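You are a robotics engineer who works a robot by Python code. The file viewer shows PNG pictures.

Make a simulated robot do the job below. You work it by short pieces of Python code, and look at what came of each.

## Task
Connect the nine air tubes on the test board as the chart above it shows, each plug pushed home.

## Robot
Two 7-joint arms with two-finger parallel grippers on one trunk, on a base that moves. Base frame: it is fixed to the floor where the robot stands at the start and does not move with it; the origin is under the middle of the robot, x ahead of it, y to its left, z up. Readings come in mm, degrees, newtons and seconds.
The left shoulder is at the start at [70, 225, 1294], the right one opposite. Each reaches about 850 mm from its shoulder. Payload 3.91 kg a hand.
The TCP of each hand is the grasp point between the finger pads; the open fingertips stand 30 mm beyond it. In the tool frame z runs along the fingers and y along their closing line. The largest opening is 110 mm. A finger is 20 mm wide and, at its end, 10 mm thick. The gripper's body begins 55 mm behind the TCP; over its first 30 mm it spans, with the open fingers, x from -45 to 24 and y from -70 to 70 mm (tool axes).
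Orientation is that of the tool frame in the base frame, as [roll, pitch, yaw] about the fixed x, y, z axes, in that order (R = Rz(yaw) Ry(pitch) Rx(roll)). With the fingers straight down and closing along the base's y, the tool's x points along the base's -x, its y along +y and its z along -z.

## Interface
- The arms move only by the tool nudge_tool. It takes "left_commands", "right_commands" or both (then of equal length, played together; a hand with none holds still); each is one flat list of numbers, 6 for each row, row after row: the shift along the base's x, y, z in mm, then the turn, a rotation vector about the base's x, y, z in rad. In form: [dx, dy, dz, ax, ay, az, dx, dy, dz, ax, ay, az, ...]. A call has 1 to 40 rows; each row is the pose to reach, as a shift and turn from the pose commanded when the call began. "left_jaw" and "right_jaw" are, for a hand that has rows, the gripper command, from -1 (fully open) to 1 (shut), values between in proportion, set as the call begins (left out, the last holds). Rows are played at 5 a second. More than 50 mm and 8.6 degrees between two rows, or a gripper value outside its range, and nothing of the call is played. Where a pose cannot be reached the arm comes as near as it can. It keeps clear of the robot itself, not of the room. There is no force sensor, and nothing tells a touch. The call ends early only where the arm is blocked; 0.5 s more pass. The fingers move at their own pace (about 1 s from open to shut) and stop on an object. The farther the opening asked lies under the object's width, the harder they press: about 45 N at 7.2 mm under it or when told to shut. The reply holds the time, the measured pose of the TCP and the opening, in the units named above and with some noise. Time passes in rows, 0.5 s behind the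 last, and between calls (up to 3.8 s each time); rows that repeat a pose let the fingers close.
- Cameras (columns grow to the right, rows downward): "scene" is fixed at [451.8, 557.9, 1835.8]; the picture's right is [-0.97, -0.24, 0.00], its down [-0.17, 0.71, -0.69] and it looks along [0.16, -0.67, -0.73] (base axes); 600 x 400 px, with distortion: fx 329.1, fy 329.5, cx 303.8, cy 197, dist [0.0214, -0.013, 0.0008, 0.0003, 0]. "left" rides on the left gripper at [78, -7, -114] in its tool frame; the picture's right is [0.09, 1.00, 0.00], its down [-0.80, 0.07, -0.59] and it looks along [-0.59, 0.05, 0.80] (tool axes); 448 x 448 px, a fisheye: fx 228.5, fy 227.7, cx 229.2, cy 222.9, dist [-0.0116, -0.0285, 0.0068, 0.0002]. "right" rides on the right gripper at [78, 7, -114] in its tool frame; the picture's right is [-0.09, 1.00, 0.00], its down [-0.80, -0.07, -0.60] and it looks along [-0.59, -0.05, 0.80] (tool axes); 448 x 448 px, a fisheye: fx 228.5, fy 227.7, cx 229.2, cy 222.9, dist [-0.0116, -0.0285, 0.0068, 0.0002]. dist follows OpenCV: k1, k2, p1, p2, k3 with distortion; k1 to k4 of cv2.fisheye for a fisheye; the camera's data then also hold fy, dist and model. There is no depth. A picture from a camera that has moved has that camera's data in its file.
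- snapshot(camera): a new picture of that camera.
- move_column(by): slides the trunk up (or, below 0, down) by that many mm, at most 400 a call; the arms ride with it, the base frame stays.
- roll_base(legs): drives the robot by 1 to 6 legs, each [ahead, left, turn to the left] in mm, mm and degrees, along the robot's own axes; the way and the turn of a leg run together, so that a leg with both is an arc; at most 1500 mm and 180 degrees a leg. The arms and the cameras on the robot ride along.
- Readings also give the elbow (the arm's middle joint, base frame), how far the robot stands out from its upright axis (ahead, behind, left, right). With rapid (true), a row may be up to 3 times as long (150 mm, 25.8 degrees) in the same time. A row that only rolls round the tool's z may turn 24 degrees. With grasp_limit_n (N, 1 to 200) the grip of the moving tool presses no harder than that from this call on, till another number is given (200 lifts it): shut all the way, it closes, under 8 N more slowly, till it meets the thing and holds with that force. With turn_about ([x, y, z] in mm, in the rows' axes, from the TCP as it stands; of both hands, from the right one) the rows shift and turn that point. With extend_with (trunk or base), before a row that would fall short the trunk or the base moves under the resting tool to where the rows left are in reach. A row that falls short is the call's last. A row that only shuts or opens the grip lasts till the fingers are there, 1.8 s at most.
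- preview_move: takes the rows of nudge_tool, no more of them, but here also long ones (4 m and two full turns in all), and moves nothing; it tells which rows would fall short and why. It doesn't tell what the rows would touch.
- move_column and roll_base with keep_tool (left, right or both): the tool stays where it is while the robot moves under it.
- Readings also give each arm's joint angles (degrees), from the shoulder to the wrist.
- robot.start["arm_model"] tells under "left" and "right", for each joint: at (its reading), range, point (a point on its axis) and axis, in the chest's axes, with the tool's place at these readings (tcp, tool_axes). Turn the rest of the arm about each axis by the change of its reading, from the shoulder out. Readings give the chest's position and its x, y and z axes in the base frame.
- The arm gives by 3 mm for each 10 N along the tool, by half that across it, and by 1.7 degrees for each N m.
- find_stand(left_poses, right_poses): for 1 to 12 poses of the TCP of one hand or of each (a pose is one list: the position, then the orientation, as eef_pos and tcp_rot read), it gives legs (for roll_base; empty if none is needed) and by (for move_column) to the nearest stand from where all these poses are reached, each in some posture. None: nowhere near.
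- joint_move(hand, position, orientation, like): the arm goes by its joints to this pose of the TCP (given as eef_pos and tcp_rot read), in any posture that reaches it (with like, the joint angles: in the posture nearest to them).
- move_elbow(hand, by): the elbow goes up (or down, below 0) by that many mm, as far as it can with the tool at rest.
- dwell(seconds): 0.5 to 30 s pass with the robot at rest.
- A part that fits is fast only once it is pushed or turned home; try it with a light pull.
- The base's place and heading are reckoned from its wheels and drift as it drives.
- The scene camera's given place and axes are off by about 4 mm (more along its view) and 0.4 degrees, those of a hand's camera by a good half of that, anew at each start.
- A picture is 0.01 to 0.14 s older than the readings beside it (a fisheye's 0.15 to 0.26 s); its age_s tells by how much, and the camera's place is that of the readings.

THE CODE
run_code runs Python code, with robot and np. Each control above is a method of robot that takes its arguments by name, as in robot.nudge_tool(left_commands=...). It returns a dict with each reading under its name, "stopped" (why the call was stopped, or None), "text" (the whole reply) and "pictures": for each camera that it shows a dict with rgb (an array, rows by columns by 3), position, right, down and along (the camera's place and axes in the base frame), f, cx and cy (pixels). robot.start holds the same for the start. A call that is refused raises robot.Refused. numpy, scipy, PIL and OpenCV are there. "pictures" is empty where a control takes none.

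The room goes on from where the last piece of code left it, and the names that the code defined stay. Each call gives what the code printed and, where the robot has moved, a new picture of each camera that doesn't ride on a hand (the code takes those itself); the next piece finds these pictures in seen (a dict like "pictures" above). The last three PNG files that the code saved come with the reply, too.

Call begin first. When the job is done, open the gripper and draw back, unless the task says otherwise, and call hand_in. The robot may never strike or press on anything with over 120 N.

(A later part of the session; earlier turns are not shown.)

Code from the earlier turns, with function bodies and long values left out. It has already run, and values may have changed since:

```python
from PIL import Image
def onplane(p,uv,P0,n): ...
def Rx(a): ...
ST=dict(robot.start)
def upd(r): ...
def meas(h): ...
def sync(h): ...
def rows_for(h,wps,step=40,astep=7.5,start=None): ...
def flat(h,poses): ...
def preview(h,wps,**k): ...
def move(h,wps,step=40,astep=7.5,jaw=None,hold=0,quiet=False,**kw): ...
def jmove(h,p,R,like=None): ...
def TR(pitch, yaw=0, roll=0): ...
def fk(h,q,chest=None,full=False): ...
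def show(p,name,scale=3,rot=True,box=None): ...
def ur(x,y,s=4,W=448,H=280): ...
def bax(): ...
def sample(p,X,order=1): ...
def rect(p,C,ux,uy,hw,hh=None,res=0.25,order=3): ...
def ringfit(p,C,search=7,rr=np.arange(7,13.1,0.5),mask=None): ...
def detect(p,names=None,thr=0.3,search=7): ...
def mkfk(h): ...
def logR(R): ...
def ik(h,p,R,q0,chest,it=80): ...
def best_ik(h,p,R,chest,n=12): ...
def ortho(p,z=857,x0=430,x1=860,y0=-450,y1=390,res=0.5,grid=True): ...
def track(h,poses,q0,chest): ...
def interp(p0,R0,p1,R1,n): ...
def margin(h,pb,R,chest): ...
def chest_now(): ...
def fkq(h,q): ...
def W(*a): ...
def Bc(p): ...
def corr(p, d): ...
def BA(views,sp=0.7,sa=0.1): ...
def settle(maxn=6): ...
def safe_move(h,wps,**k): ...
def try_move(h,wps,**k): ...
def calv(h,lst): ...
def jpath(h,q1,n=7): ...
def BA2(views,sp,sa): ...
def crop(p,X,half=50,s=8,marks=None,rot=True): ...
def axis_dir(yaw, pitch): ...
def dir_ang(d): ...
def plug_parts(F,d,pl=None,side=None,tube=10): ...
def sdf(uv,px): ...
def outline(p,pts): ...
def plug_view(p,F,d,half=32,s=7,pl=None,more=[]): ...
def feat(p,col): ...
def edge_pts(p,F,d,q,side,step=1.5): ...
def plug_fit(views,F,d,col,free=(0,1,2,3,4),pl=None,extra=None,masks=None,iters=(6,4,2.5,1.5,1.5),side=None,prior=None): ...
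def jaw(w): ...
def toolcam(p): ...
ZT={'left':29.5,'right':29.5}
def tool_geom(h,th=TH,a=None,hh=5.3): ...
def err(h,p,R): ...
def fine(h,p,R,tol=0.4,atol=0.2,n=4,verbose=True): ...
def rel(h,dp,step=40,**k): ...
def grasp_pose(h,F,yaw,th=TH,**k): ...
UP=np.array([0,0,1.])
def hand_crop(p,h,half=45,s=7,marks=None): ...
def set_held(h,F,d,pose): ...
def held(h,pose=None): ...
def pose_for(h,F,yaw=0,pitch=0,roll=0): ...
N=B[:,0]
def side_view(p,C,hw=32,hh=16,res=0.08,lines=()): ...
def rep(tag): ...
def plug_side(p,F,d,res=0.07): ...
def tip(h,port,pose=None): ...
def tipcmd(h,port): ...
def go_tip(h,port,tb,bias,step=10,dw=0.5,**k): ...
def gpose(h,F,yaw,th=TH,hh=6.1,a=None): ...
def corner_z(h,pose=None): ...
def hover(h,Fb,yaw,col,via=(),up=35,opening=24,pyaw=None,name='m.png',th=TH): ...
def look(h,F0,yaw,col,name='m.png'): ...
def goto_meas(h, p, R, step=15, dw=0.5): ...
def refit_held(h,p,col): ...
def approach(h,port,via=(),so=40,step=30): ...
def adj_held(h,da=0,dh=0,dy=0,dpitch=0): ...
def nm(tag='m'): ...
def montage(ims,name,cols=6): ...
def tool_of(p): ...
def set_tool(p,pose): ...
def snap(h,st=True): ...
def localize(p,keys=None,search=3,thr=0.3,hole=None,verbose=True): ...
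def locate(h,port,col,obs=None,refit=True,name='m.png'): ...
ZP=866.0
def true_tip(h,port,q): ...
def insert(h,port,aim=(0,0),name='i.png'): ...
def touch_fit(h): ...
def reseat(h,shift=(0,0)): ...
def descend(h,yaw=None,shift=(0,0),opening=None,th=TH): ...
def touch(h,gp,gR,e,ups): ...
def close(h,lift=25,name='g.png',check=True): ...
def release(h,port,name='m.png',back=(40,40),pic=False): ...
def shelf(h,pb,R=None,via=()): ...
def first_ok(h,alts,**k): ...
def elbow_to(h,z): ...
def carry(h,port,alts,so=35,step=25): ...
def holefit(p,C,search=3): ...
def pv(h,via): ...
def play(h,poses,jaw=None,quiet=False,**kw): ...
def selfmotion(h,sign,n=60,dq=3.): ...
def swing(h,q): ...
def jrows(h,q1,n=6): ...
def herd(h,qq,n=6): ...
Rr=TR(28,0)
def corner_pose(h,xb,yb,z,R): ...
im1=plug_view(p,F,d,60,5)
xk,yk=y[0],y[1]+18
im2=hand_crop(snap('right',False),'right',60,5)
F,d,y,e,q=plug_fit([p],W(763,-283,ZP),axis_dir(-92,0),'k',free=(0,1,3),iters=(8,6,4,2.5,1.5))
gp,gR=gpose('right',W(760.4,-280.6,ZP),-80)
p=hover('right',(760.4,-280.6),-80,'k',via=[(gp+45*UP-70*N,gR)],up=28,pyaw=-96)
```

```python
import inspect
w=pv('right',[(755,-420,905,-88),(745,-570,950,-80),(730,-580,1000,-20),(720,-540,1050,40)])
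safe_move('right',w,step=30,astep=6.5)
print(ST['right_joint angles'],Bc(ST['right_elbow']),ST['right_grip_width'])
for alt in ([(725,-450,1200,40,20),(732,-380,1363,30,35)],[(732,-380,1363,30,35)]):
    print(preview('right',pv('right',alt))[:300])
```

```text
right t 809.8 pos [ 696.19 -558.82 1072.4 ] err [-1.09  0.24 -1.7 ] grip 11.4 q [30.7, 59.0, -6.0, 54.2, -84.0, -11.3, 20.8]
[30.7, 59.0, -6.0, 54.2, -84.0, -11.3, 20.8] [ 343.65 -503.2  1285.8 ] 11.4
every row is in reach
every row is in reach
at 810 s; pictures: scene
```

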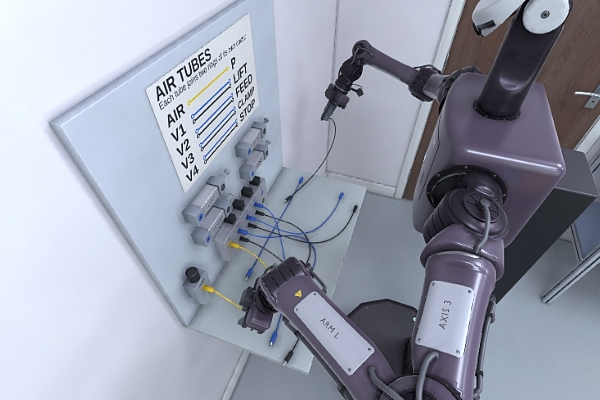

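```python
safe_move('right',pv('right',[(725,-470,1200,40,20),(732,-380,1363,30,35)]),step=30,astep=6.5)
upd(robot.dwell(seconds=1.5))
print(ST['right_joint angles'],Bc(ST['right_elbow']),ST['right_grip_width'])
ps=snap('scene')
Image.fromarray(ps['rgb']).crop((180,20,420,340)).resize((960,1280),Image.BICUBIC).save(nm('s'))
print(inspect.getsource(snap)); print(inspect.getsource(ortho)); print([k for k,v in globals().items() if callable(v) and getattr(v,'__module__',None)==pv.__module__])
```

```text
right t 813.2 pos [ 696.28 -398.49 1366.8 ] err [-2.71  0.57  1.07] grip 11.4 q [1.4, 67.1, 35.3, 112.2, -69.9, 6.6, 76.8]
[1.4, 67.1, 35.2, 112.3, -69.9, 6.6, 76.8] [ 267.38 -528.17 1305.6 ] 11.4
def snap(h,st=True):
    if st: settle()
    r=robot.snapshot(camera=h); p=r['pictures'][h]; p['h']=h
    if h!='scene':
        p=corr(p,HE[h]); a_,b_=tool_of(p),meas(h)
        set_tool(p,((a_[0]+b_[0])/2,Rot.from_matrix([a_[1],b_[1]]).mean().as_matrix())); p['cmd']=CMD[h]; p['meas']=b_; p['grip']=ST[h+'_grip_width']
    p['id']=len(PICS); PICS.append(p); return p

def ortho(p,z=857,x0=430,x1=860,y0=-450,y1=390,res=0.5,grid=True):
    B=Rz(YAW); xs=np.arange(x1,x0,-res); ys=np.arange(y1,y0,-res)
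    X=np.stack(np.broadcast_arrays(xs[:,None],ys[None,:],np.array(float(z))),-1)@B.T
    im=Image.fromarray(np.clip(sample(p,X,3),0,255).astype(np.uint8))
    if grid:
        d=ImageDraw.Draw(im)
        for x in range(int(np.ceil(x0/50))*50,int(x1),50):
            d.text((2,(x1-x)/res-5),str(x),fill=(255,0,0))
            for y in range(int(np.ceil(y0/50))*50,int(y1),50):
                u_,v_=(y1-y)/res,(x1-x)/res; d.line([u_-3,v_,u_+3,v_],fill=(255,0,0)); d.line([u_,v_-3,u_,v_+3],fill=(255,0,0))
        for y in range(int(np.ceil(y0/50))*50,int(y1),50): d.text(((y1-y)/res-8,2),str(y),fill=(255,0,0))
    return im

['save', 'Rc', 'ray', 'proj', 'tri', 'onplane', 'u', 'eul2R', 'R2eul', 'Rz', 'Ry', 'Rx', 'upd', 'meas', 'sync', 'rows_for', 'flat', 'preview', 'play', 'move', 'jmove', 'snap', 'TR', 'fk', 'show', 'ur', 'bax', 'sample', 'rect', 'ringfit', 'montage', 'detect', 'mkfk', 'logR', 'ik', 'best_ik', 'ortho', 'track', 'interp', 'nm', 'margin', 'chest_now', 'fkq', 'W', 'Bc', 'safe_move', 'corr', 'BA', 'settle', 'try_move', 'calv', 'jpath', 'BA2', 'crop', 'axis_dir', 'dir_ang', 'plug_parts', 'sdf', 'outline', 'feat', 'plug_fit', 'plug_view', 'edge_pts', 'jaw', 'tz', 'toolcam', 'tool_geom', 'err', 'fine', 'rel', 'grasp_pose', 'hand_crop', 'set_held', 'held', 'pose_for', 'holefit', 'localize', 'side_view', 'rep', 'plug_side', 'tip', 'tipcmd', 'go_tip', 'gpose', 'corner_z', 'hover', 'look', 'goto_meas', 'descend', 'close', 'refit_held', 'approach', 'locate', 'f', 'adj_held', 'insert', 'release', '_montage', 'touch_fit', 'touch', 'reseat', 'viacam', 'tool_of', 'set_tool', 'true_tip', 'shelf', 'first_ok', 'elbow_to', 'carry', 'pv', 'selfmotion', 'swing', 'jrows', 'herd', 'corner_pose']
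at 816 s; pictures: scene, s52.png
```

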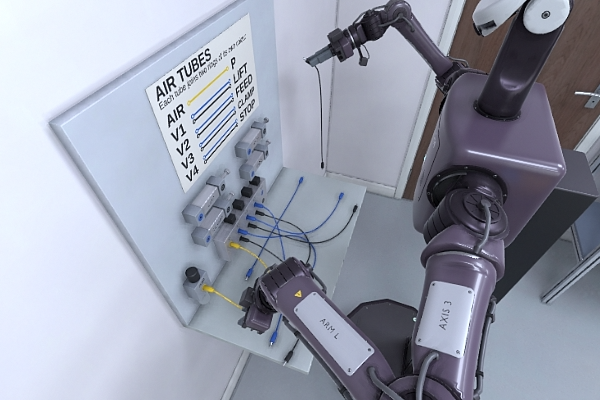

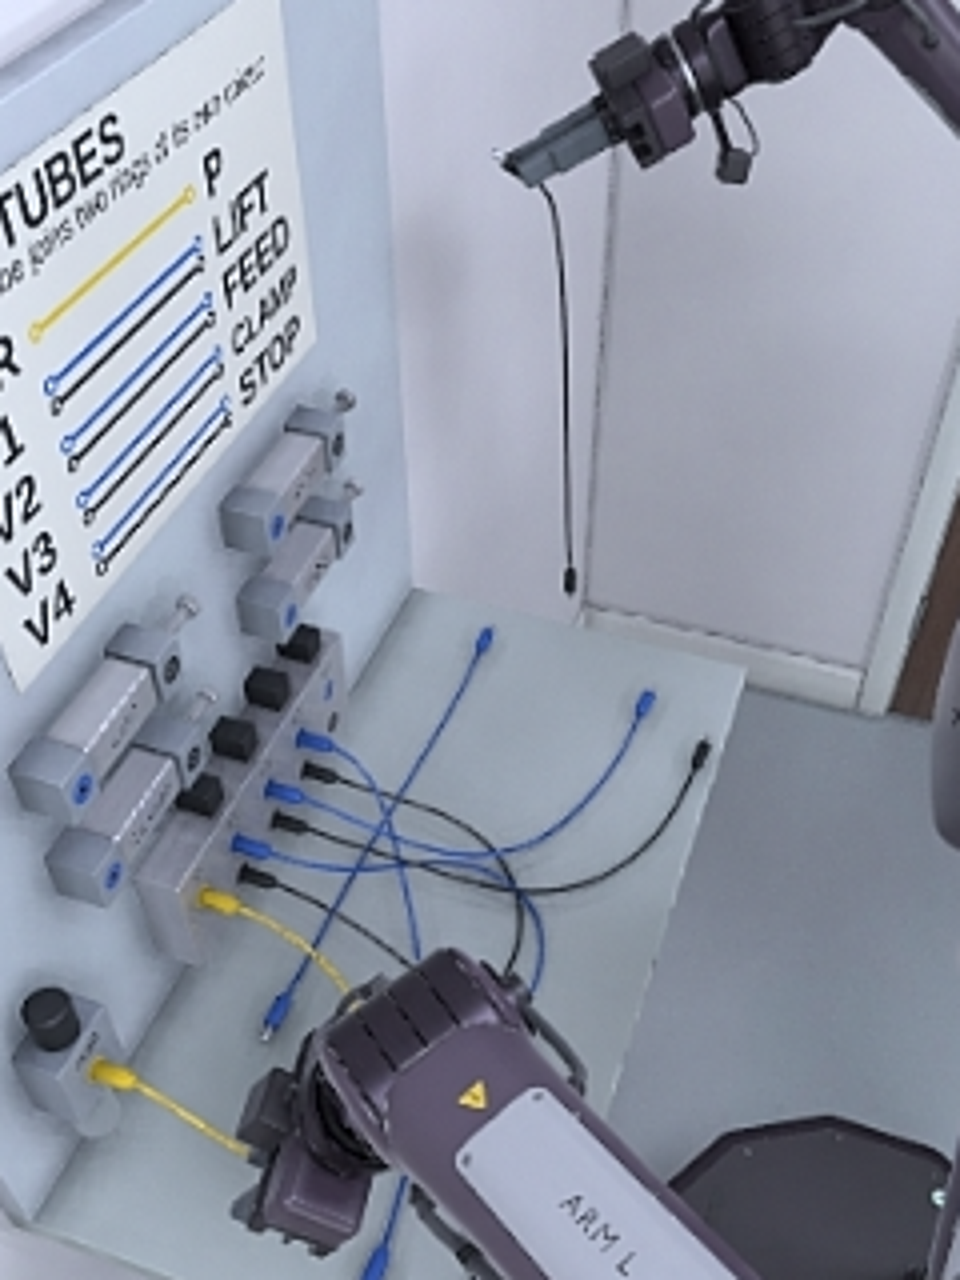

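```python
def scn(box=(200,100,400,340),s=4):
    ps=snap('scene',False); im=Image.fromarray(ps['rgb']).crop(box); return np.array(im.resize((im.width*s,im.height*s),Image.BICUBIC))
safe_move('right',pv('right',[(738,-322,1363,30,35)]),step=12,astep=6.5)
upd(robot.dwell(seconds=2))
a=scn()
safe_move('right',pv('right',[(738,-312,1340,30,35),(735,-270,1328,30,35),(725,-200,1298,30,30),(715,-140,1255,30,25)]),step=15,astep=6.5)
b=scn()
montage([a,b],'m.png',2)
```

```text
right t 820.1 pos [ 702.34 -341.13 1364.4 ] err [-2.65 -0.08 -1.33] grip 11.4 q [5.1, 69.0, 26.3, 119.6, -63.5, 1.4, 84.9]
right t 826.4 pos [ 680.38 -156.03 1264.8 ] err [-2.52  2.5   0.49] grip 11.4 q [38.9, 54.1, -25.1, 131.5, -70.1, -31.3, 104.1]
at 826 s; pictures: scene, m53.png
```

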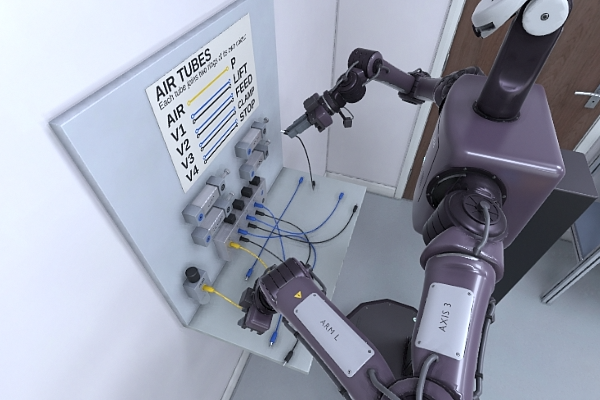

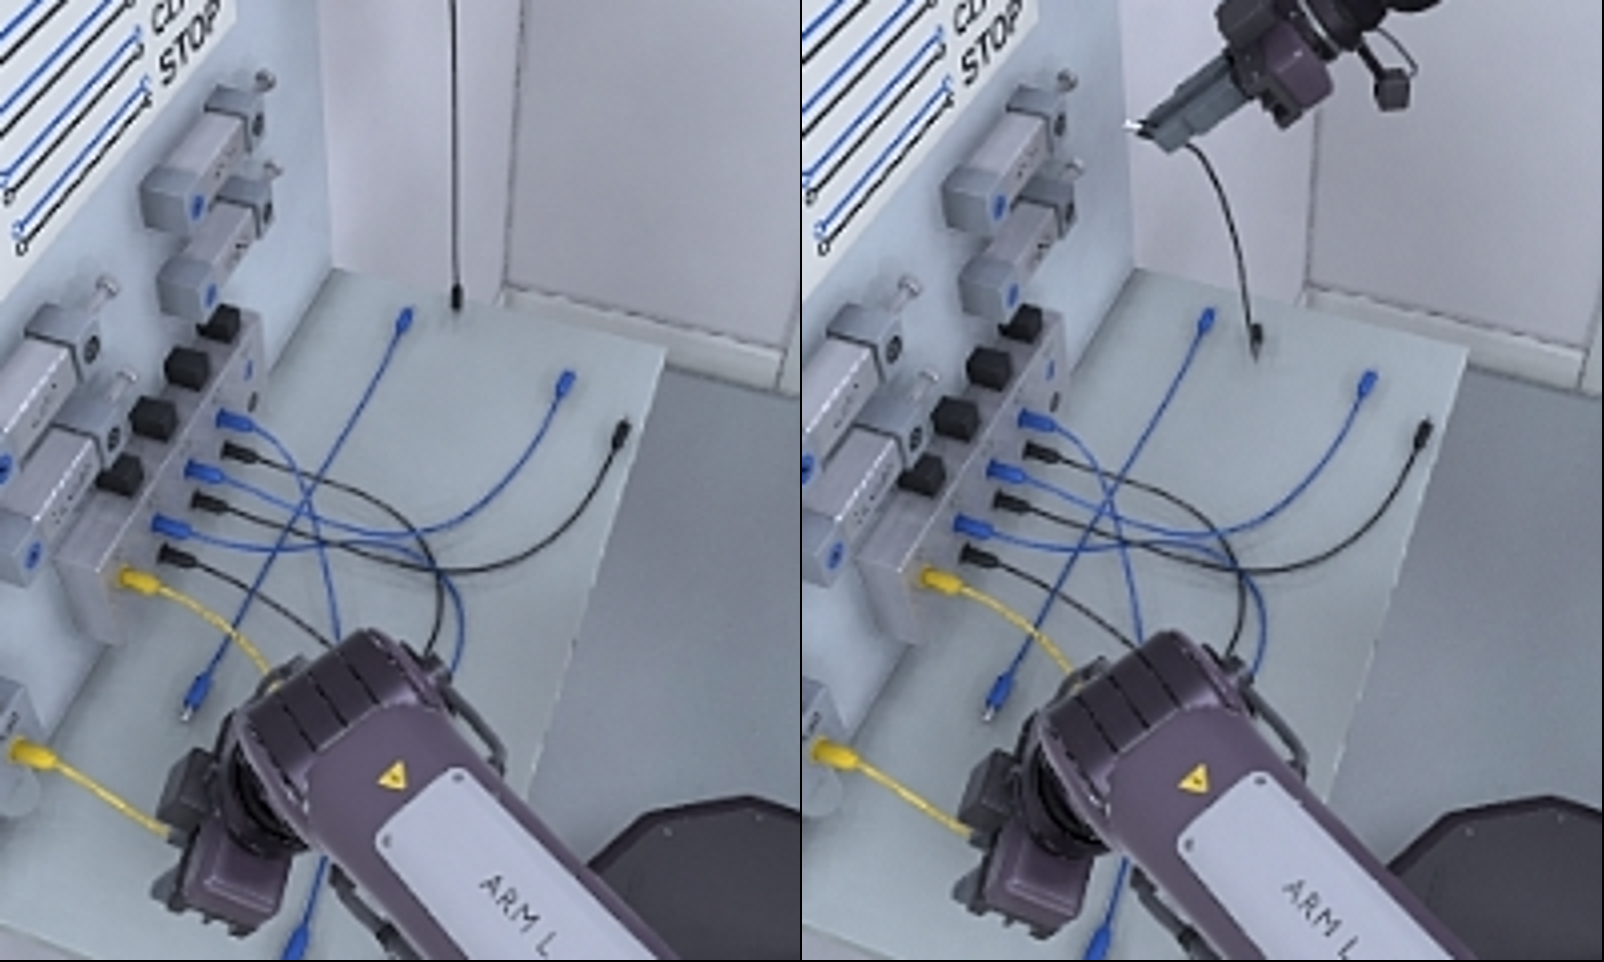

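```python
ps=snap('scene',False)
first_ok('right',[pv('right',[(715,-100,1245,25,20),(715,-60,1225,20,15)])],step=15,astep=6.5)
a=scn()
montage([a],'m.png',1)
```

```text
(p, uv, P0, n)
right t 828.4 pos [ 680.75  -71.65 1239.7 ] err [-1.47  0.28 -0.9 ] grip 11.4 q [76.1, 37.2, -66.6, 122.1, -83.8, -39.4, 143.3]
at 828 s; pictures: scene, m54.png
```

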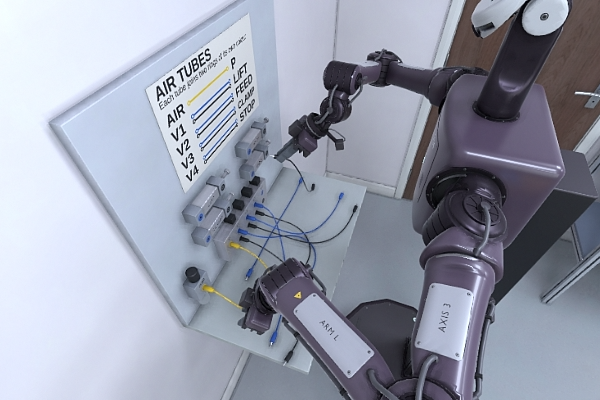

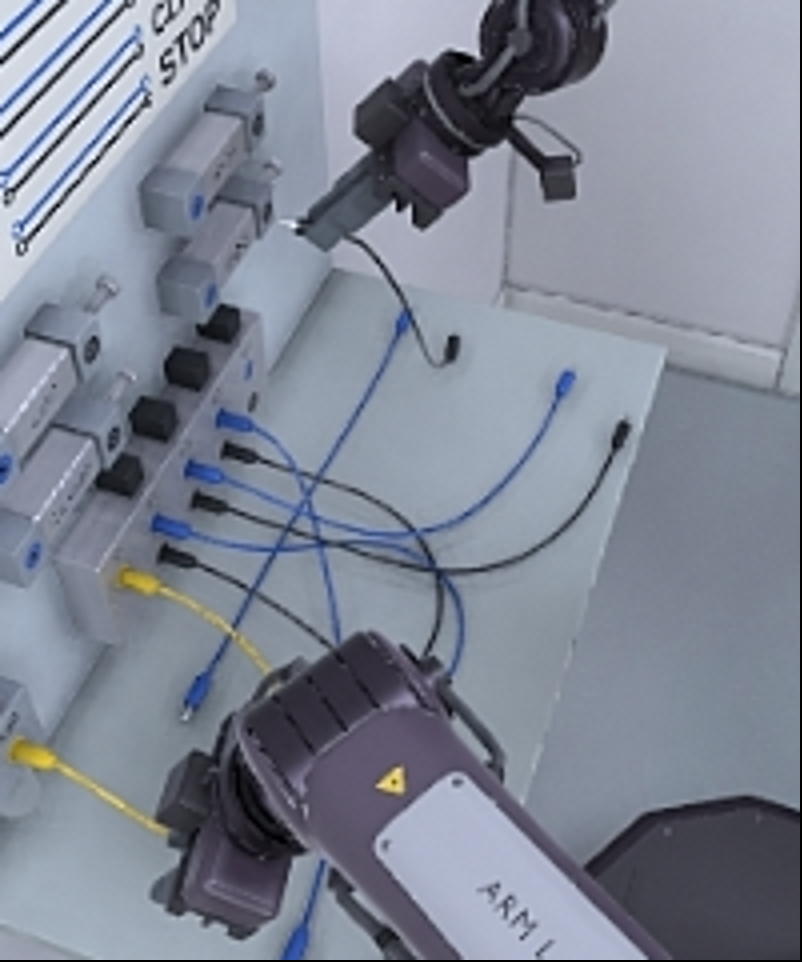

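```python
i=carry('right','V4k',[[(715,-90,1160,15,8),(715,-115,1070,5,0),(740,-120,980,0)]],so=32,step=20)
print(ST['right_joint angles'],Bc(ST['right_elbow']))
p=locate('right','V4k','k')
montage([scn()],'s.png',1)
```

```text
right t 832.3 pos [ 736.96 -119.    965.6 ] err [-3.3   0.57 -1.7 ] grip 11.4 q [67.5, 29.5, -98.1, 86.3, -47.7, -40.3, 133.4]
[67.5, 29.5, -98.1, 86.3, -47.7, -40.3, 133.4] [ 496.93 -381.   1299.9 ]
axial refit 0.0 a 24.4
loc right ['V4k'] shift [-0.21 -0.81 -0.38] [ 0.01 -0.02 -0.  ] res 0.01
OFF [-0.38 -0.46 -0.57] tip [-22.7   -0.1   -1.78] [0.2 0.1]
at 833 s; pictures: scene, m55.png, s56.png
```

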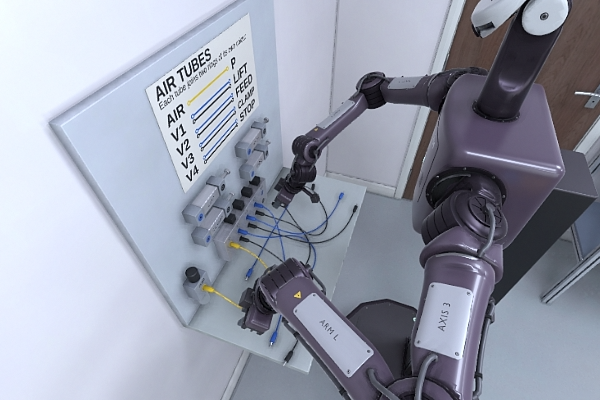

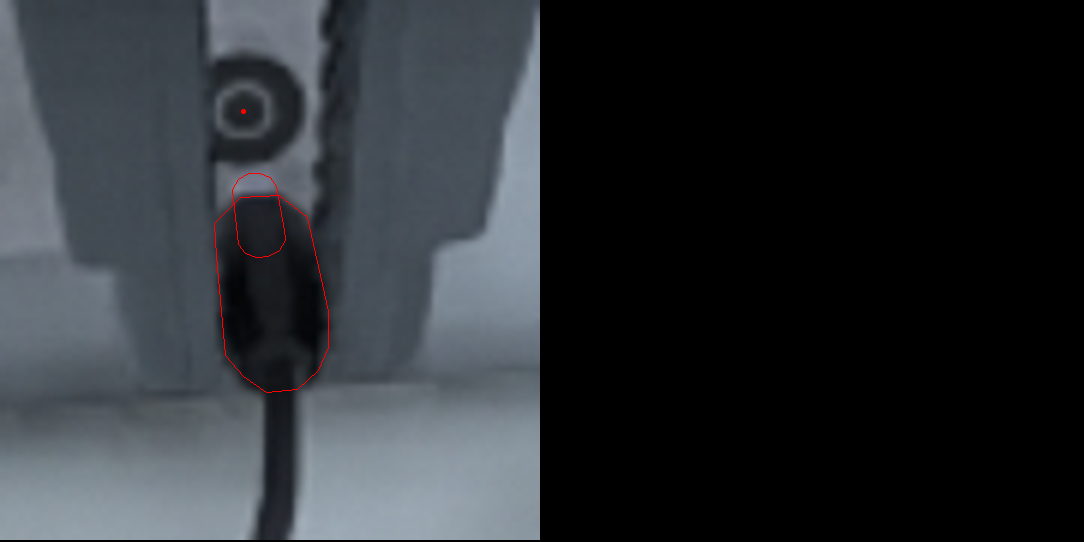

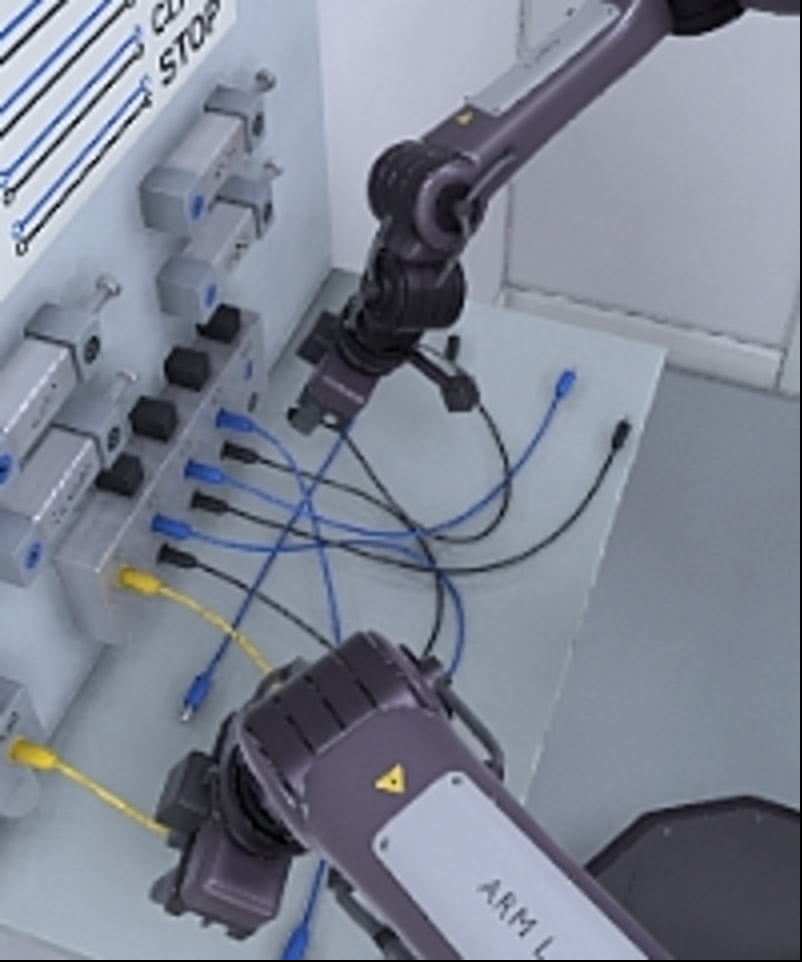

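```python
if insert('right','V4k'): release('right','V4k',pic=True)
```

```text
fix ['V4k'] [-16.45   0.36   0.22] [-2.77  0.72 -0.99]
 fix ['V4k'] [-13.69   0.02   0.25] [-2.46  0.74 -0.74]
 fix ['V4k'] [-10.83   0.25  -0.39] [-2.44  0.98 -1.25]
enter 0 [(-3.9, 0.6, 0.8), (-0.7, 1.4, 0.5), (1.6, 0.6, -0.2), (4.7, -0.5, -0.0)]
push [ 6.9  8.9 13.2 12.6 12.5] at [12.55  0.1  -0.05] grip 11.4
pull [12.48  0.    0.14]
no rings
GOOD
at 853 s; pictures: scene, i57.png, m58.png
```

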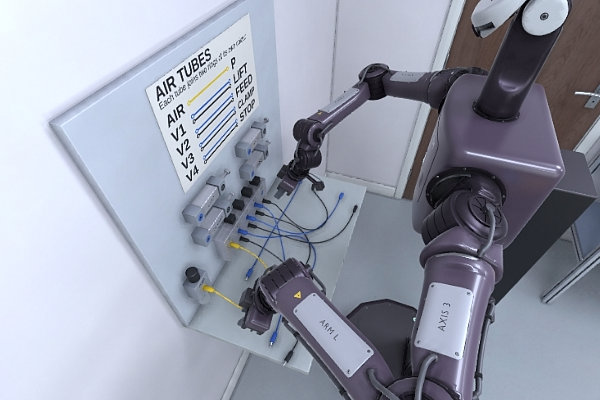

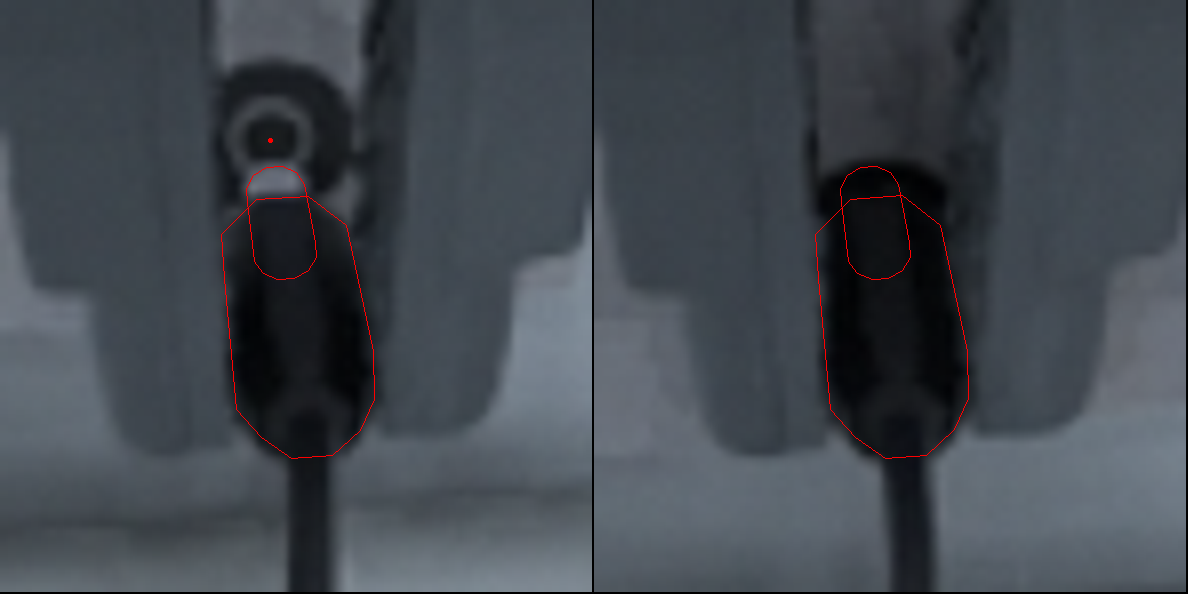

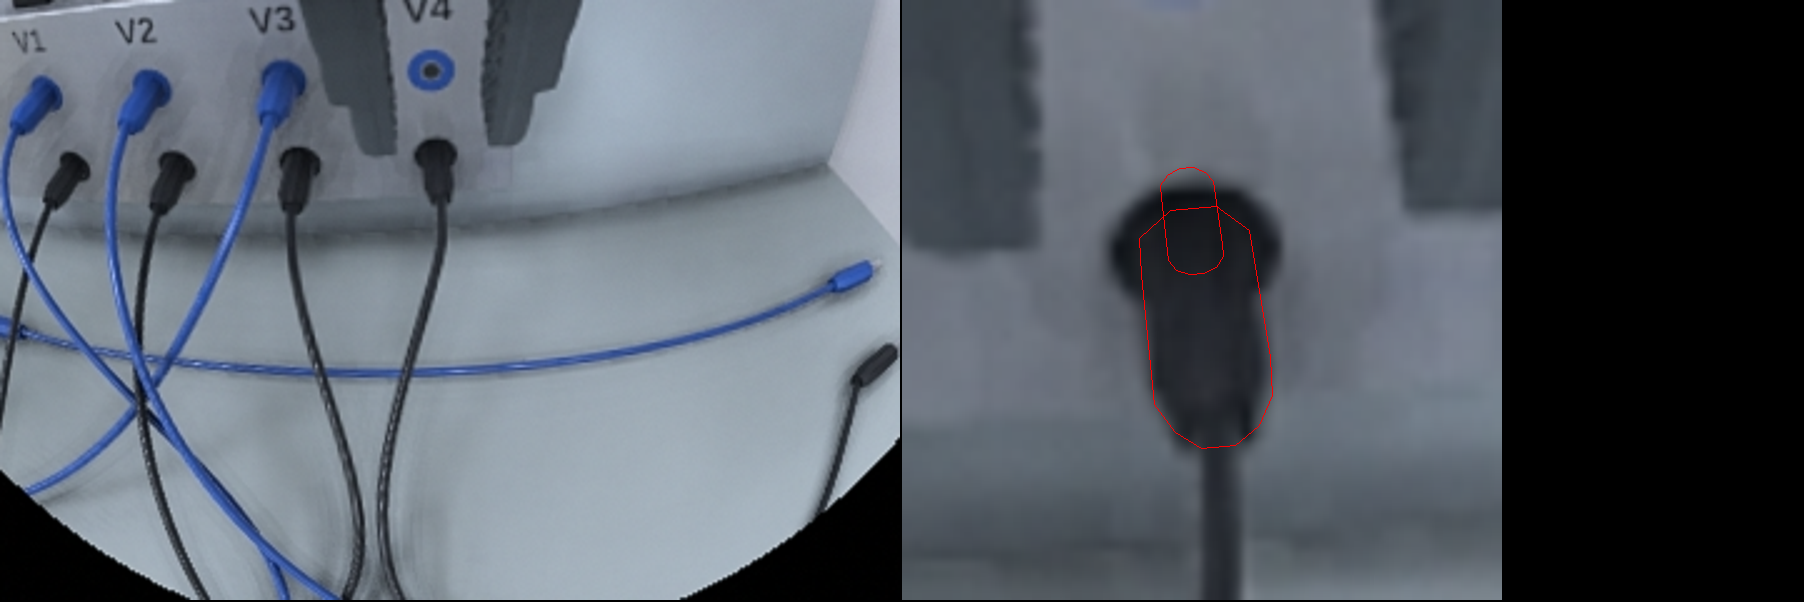

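```python
p=shelf('right',(660,-280,1010),via=[(W(690,-150,1060),TR(25,0))])
print(ST['right_joint angles'],Bc(ST['right_elbow']))
```

```text
[69.7, 55.0, -89.6, 99.3, -68.7, -19.4, 130.0] [ 422.88 -484.83 1345.2 ]
at 856 s; pictures: scene, o59.png
```

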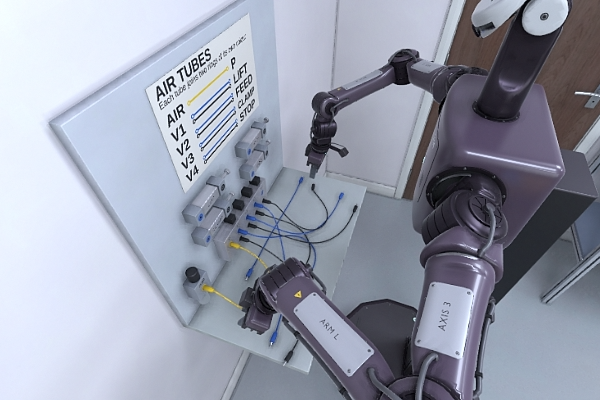

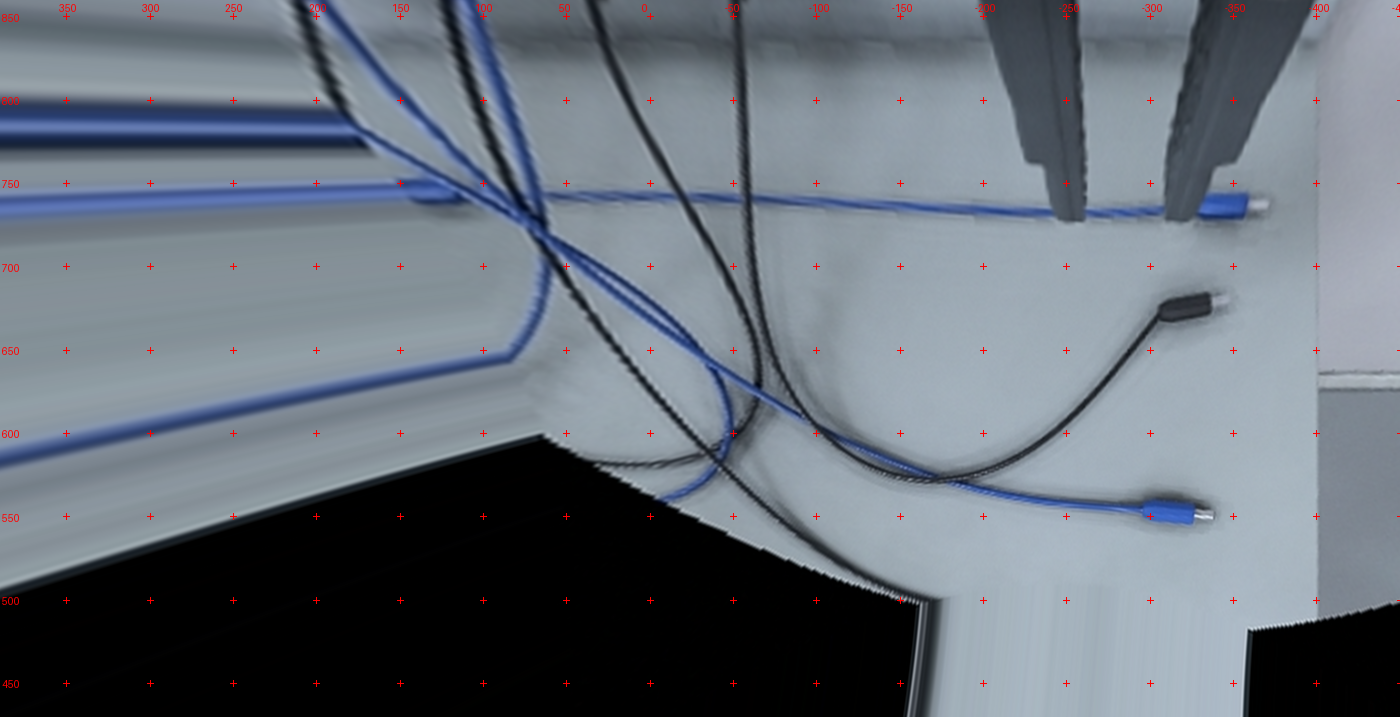

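```python
safe_move('right',[(W(680,-320,980),TR(30,0))])
elbow_to('right',1150)
hover('right',(737,-358),-88,'b',via=[(W(700,-330,960),TR(28,-45))],opening=24)
print(ST['right_joint angles'],Bc(ST['right_elbow']))
```

```text
right t 857.1 pos [ 679.22 -316.59  980.5 ] err [-0.78  3.41  0.5 ] grip 24.7 q [62.1, 67.2, -96.0, 105.8, -31.7, -32.5, 110.9]
elbow None [-4.3, 32.1, -1.9, 103.9, -47.2, -54.4, 62.3] [ 248.82 -407.4  1151.6 ]
right t 863.4 pos [ 732.71 -330.33  925.  ] err [-3.39  2.   -0.64] grip 24.7 q [24.3, 18.3, -29.3, 67.4, 7.6, -90.7, 99.8]
plug [ 737.42 -357.53  866.    -88.41    0.  ] 0.13
[24.3, 18.3, -29.3, 67.4, 7.6, -90.7, 99.8] [ 384.14 -332.63 1156.2 ]
at 864 s; pictures: scene, m60.png
```

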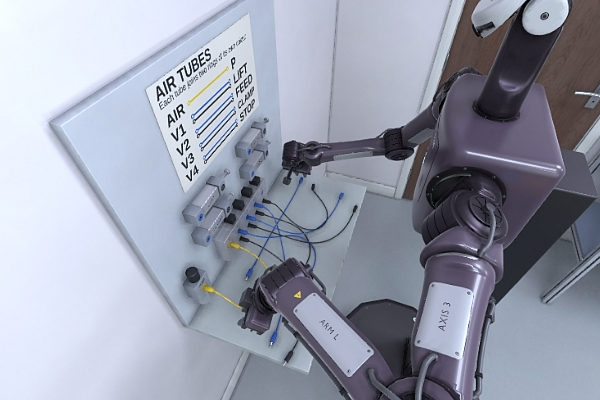

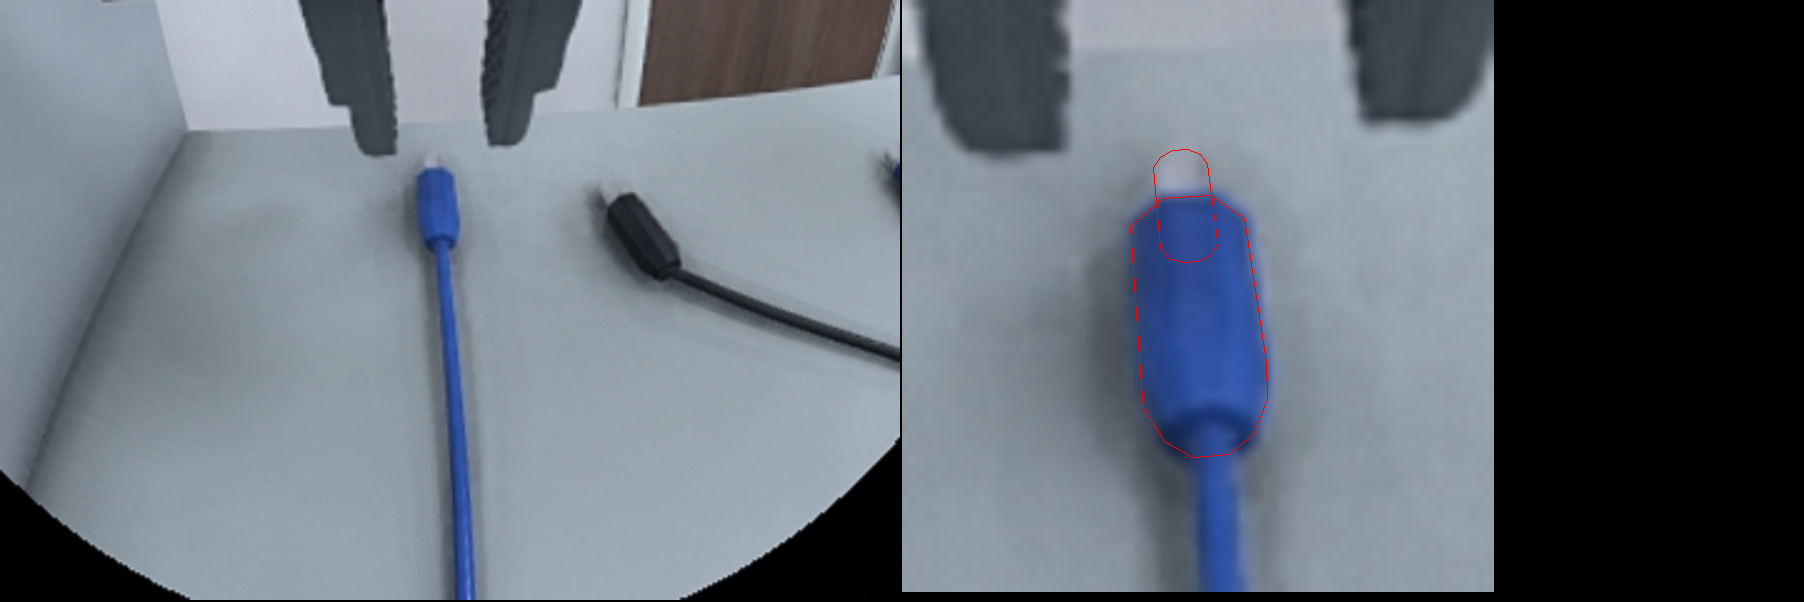

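```python
if descend('right'): close('right')
w=pv('right',[(740,-470,905,-88),(745,-600,950,-80),(730,-610,1000,-20),(720,-560,1050,40)])
print(preview('right',w)[:200])
```

```text
corner z [860.87 860.57 860.39] xy err [ 0.04 -1.17]
plug [ 737.27 -356.1   866.98  -88.75    0.  ] in tool: a 21.0 y -0.8 fit 0.14
grip 11.3 11.3
axial refit 0.4 a 21.4
every row is in reach
at 877 s; pictures: scene, g61.png
```

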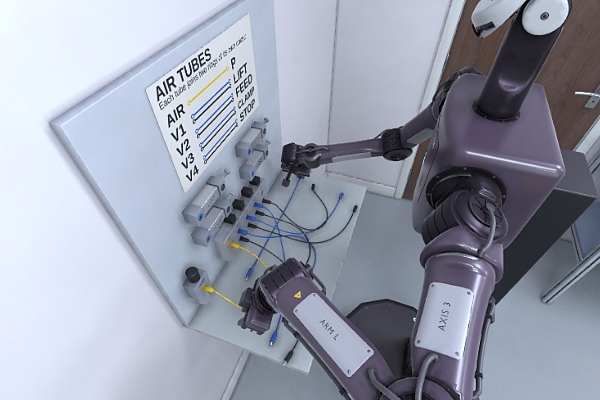

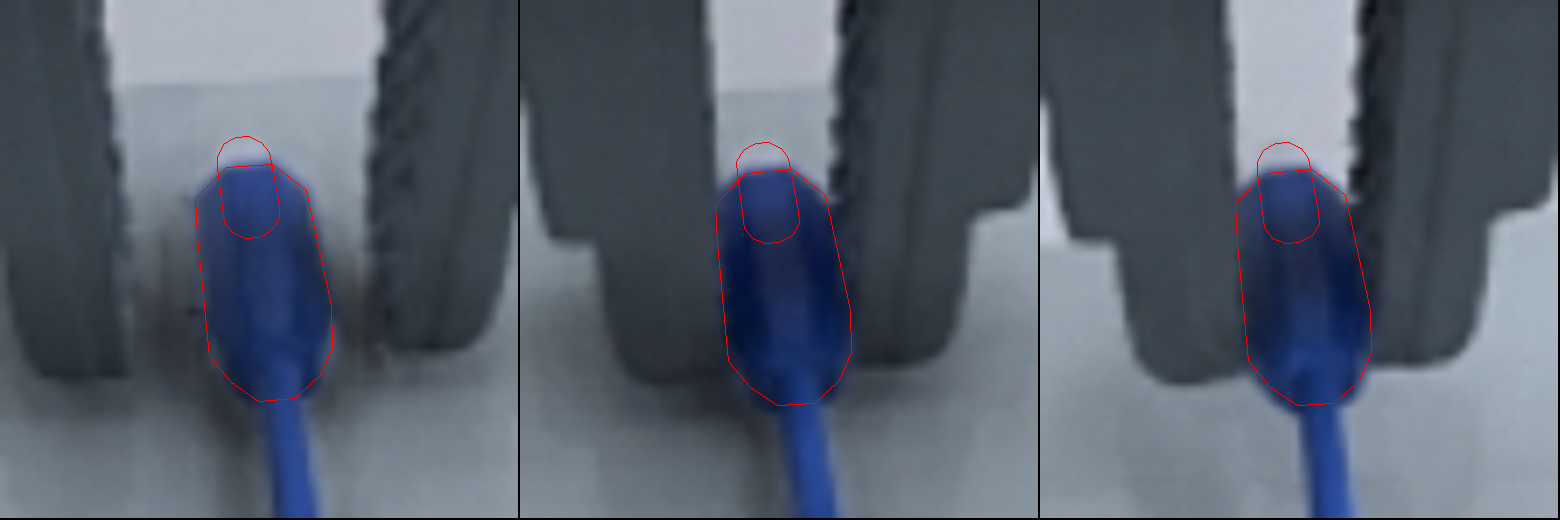

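```python
i=first_ok('right',[pv('right',[(738,-470,905,-88),(738,-650,950,-80),(730,-660,1000,-20),(720,-620,1050,40)]),w],step=30,astep=6.5)
a=scn(); print(i,ST['right_joint angles'],Bc(ST['right_elbow']),ST['right_grip_width'])
first_ok('right',[pv('right',[(725,-540,1200,40,20),(765,-400,1363,30,35)]),pv('right',[(725,-470,1200,40,20),(765,-400,1363,30,35)])],step=25,astep=6.5)
upd(robot.dwell(seconds=1.5))
print(ST['right_joint angles'],Bc(ST['right_elbow']),ST['right_grip_width'])
montage([a,scn()],'m.png',2)
```

```text
right t 883.4 pos [ 698.28 -639.1  1070.9 ] err [-1.36 -2.02 -3.22] grip 11.3 q [60.6, 53.2, 17.1, 3.2, -74.9, -53.3, -25.0]
0 [60.6, 53.2, 17.1, 3.2, -74.9, -53.3, -25.0] [ 410.69 -493.56 1340.6 ] 11.3
0 right hand would fall short: row 3, 4, 5, 6, 7, 8, 9, 10 (row 3: joint 6 at its end (1 is at the shoulder); short by 9.0 mm and 1.0 degrees; another posture of the arm re
1 right hand would fall short: row 4, 5, 6, 7, 8, 9, 10, 11 (row 4: joint 6 at its end (1 is at the shoulder); short by 13.0 mm and 1.0 degrees; another posture of the arm 
Traceback (most recent call last):
  File "code111", line 3, in <module>
    first_ok('right',[pv('right',[(725,-540,1200,40,20),(765,-400,1363,30,35)]),pv('right',[(725,-470,1200,40,20),(765,-400,1363,30,35)])],step=25,astep=6.5)
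    ~~~~~~~~^^^^^^^^^^^^^^^^^^^^^^^^^^^^^^^^^^^^^^^^^^^^^^^^^^^^^^^^^^^^^^^^^^^^^^^^^^^^^^^^^^^^^^^^^^^^^^^^^^^^^^^^^^^^^^^^^^^^^^^^^^^^^^^^^^^^^^^^^^^^^^^^^
  File "code68", line 7, in first_ok
    raise RuntimeError('none')
RuntimeError: none
at 883 s; pictures: scene
```

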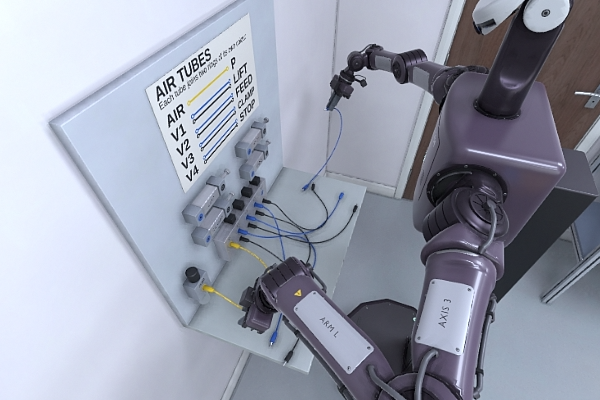

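```python
print(Bc(onplane(snap('scene',False),(305,188),W(0,0,866),UP)))
for alt in ([(720,-560,1050,40)],[(700,-600,1080,30)],[(720,-620,1100,20,10)],[(720,-600,1100,30,0),(720,-540,1130,30,0)],[(720,-540,1050,40),(725,-470,1200,40,20)],[(720,-600,1100,20,0),(725,-500,1200,25,20),(765,-400,1363,30,35)],[(720,-600,1120,30,0),(725,-500,1230,30,10),(765,-400,1363,30,35)]):
    print(alt,preview('right',pv('right',alt))[:260])
```

```text
[ 714.51 -304.8   866.  ]
[(720, -560, 1050, 40)] every row is in reach
[(700, -600, 1080, 30)] every row is in reach
[(720, -620, 1100, 20, 10)] every row is in reach
[(720, -600, 1100, 30, 0), (720, -540, 1130, 30, 0)] every row is in reach
[(720, -540, 1050, 40), (725, -470, 1200, 40, 20)] right hand would fall short: row 5, 6 (row 5: joint 6 at its end (1 is at the shoulder); short by 32.0 mm and 4.0 degrees; another posture of the arm reaches the last pose; with extend_with the robot looks for a place from which the rows are in reach)
[(720, -600, 1100, 20, 0), (725, -500, 1200, 25, 20), (765, -400, 1363, 30, 35)] right hand would fall short: row 8, 9, 10, 11, 12 (row 8: joint 6 at its end (1 is at the shoulder); short by 20.0 mm and 2.0 degrees; another posture of the arm reaches the last pose; with extend_with the robot looks for a place from which the rows are in rea
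[(720, -600, 1120, 30, 0), (725, -500, 1230, 30, 10), (765, -400, 1363, 30, 35)] right hand would fall short: row 5, 6, 7, 8, 9, 10 (row 5: joint 6 at its end (1 is at the shoulder); short by 35.0 mm and 2.0 degrees; another posture of the arm reaches the last pose; with extend_with the robot looks for a place from which the rows are in re
at 883 s; pictures: scene
```

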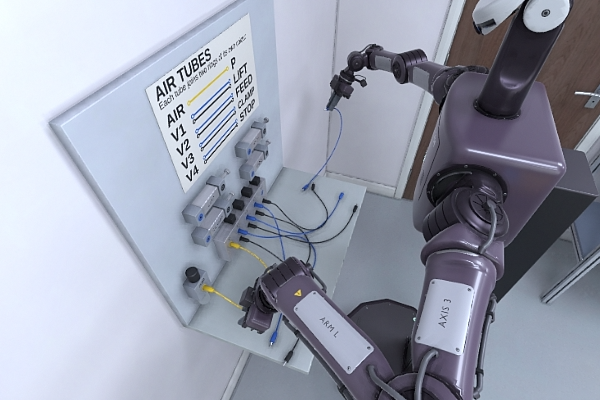

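```python
am=robot.start['arm_model']['right']
try: print([j['range'] for j in am['joints']])
except Exception as e: print(am)
safe_move('right',pv('right',[(720,-590,1060,35)]),step=20,astep=6.5)
print(ST['right_joint angles'],Bc(ST['right_elbow']))
```

```text
{'at': [-4.92, 146.48, 37.77, 112.27, -82.12, 60.51, 139.94], 'range': [[-66.0, 170.0], [-23.0, 147.0], [-147.0, 147.0], [2.0, 144.0], [-84.0, 84.0], [-115.0, 115.0], [-172.0, 172.0]], 'point': [[66.7, -154.1, 0.5], [66.7, -224.1, 0.5], [73.0, -273.7, 75.3], [103.8, -379.4, 255.3], [319.0, -191.4, 254.4], [369.1, -233.4, 217.7], [369.4, -233.3, 162.7]], 'axis': [[0.0, -1.0, 0.0007], [-0.9965, 0.0001, 0.0832], [0.0693, -0.5517, 0.8312], [-0.5741, 0.6593, 0.4855], [0.3734, -0.3169, 0.8719], [0.6431, 0.7658, 0.0029], [0.0042, 0.0003, -1.0]], 'slides': [False, False, False, False, False, False, False], 'tcp': [369.9, -233.3, 27.7], 'tool_axes': [[-1.0, -0.0006, -0.0042], [-0.0006, 1.0, 0.0003], [0.0042, 0.0003, -1.0]]}
right t 886.2 pos [ 698.37 -603.66 1081.6 ] err [ 0.14  1.58 -2.52] grip 11.3 q [45.9, 18.2, 71.8, 60.1, -46.5, -103.7, -54.8]
[45.9, 18.2, 71.8, 60.1, -46.5, -103.7, -54.8] [ 453.8  -359.33 1217.4 ]
at 886 s; pictures: scene
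```

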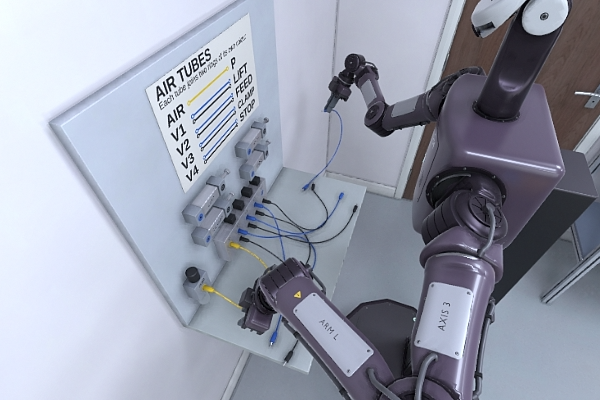

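```python
for s in (1,-1):
    o=selfmotion('right',s,n=120)
    print(s,len(o))
    for q,m,e in o[::6]+o[-1:]: print(np.round(q),round(m,1),np.round(e))
```

```text
1 19
[  46.   19.   72.   59.  -49. -104.  -53.] 11.2 [ 456. -361. 1220.]
[  47.   21.   75.   55.  -61. -104.  -42.] 10.8 [ 456. -374. 1228.]
[  49.   25.   76.   48.  -74. -104.  -31.] 10.5 [ 453. -390. 1238.]
[  49.   29.   74.   41.  -84. -102.  -19.] -0.1 [ 445. -410. 1247.]
[  49.   29.   74.   41.  -84. -102.  -19.] -0.1 [ 445. -410. 1247.]
-1 60
[  46.   18.   71.   61.  -44. -104.  -57.] 11.4 [ 456. -357. 1218.]
[  44.   16.   68.   64.  -31. -103.  -68.] 11.8 [ 454. -349. 1211.]
[  43.   15.   65.   66.  -17. -103.  -78.] 12.1 [ 452. -344. 1207.]
[  42.   15.   61.   67.   -3. -103.  -89.] 12.2 [ 449. -343. 1204.]
[  41.   16.   57.   66.   11. -103. -100.] 12.2 [ 447. -345. 1203.]
[  41.   17.   53.   65.   24. -103. -110.] 12.0 [ 446. -350. 1205.]
[  42.   19.   49.   62.   38. -103. -121.] 11.6 [ 447. -358. 1210.]
[  43.   21.   45.   59.   51. -104. -132.] 11.2 [ 449. -367. 1217.]
[  45.   23.   42.   54.   64. -104. -143.] 10.8 [ 453. -378. 1228.]
[  48.   26.   40.   47.   75. -104. -154.] 8.7 [ 459. -388. 1244.]
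[  52.   27.   39.   41.   84. -102. -164.] 0.0 [ 466. -396. 1260.]
at 886 s; pictures: none, as the robot has not moved
```

```python
safe_move('right',pv('right',[(730,-590,1010,-10),(735,-580,980,-50)]),step=20,astep=6.5)
print(ST['right_joint angles'],Bc(ST['right_elbow']))
for s in (1,-1):
    o=selfmotion('right',s,n=120)
    print(s,len(o))
    for q,m,e in o[::8]+o[-1:]: print(np.round(q),round(m,1),np.round(e))
```

```text
right t 890.0 pos [ 716.65 -557.3  1002.5 ] err [-1.26  2.34 -1.62] grip 11.3 q [13.8, 14.2, 20.8, 80.9, 16.6, -72.7, 10.8]
[13.8, 14.2, 20.8, 80.9, 16.6, -72.7, 10.8] [ 335.62 -328.08 1132.1 ]
1 106
[ 13.  15.  21.  81.  15. -73.  13.] 37.7 [ 336. -330. 1133.]
[ 11.  19.  20.  82.  -1. -73.  30.] 41.6 [ 324. -351. 1137.]
[ 10.  24.  18.  81. -17. -73.  48.] 42.3 [ 317. -374. 1145.]
[ 10.  30.  15.  79. -31. -70.  65.] 44.6 [ 315. -400. 1159.]
[ 11.  37.   9.  77. -44. -66.  83.] 40.5 [ 317. -430. 1180.]
[ 14.  45.  -2.  75. -52. -59.  99.] 32.3 [ 322. -460. 1210.]
[ 20.  54. -16.  75. -55. -51. 113.] 28.9 [ 330. -486. 1245.]
[ 29.  60. -33.  75. -55. -43. 123.] 28.6 [ 340. -502. 1279.]
[ 40.  65. -51.  75. -54. -37. 131.] 29.7 [ 351. -511. 1307.]
[ 52.  67. -70.  75. -53. -32. 137.] 31.5 [ 361. -515. 1332.]
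[ 66.  67. -88.  76. -50. -27. 143.] 29.3 [ 372. -516. 1354.]
[  79.   66. -107.   76.  -48.  -23.  148.] 23.6 [ 385. -514. 1376.]
[  91.   63. -125.   77.  -44.  -18.  155.] 17.2 [ 400. -507. 1400.]
[ 101.   58. -143.   78.  -39.  -13.  163.] 3.5 [ 420. -495. 1426.]
[ 102.   57. -146.   78.  -38.  -13.  164.] 1.3 [ 423. -492. 1429.]
-1 86
[ 14.  14.  21.  81.  19. -73.   9.] 36.7 [ 340. -325. 1132.]
[ 18.   9.  24.  79.  33. -70.  -9.] 32.1 [ 360. -302. 1134.]
[ 24.   4.  29.  77.  45. -65. -27.] 26.8 [ 387. -277. 1142.]
[ 31.  -2.  38.  75.  53. -58. -43.] 20.9 [ 419. -249. 1159.]
[ 40.  -8.  51.  75.  55. -48. -58.] 15.4 [ 452. -223. 1186.]
[ 49. -12.  65.  75.  55. -38. -71.] 11.5 [ 483. -205. 1221.]
[ 60. -13.  80.  76.  51. -29. -82.] 9.6 [ 510. -197. 1262.]
[ 70. -13.  96.  77.  46. -20. -93.] 10.0 [ 531. -200. 1307.]
[  81.  -10.  111.   78.   39.  -13. -105.] 12.8 [ 545. -213. 1353.]
[  90.   -5.  125.   80.   30.   -7. -116.] 18.0 [ 552. -238. 1397.]
[  98.    2.  139.   81.   20.   -3. -129.] 8.4 [ 550. -273. 1436.]
[ 102.    8.  147.   81.   13.   -1. -137.] 0.4 [ 544. -299. 1455.]
at 890 s; pictures: scene
```

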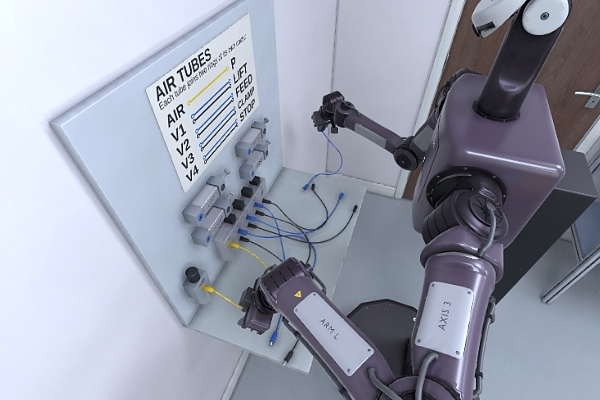

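```python
elbow_to('right',1155)
if Bc(ST['right_elbow'])[1]<-350:
    elbow_to('right',1260)
    w=pv('right',[(730,-570,1000,-20),(720,-540,1050,40),(725,-470,1200,40,20),(765,-400,1363,30,35)])
    print(preview('right',w)[:250])
```

```text
elbow None [27.3, 0.6, 33.5, 76.0, 49.5, -61.4, -35.8] [ 402.61 -263.2  1148.1 ]
at 892 s; pictures: scene
```

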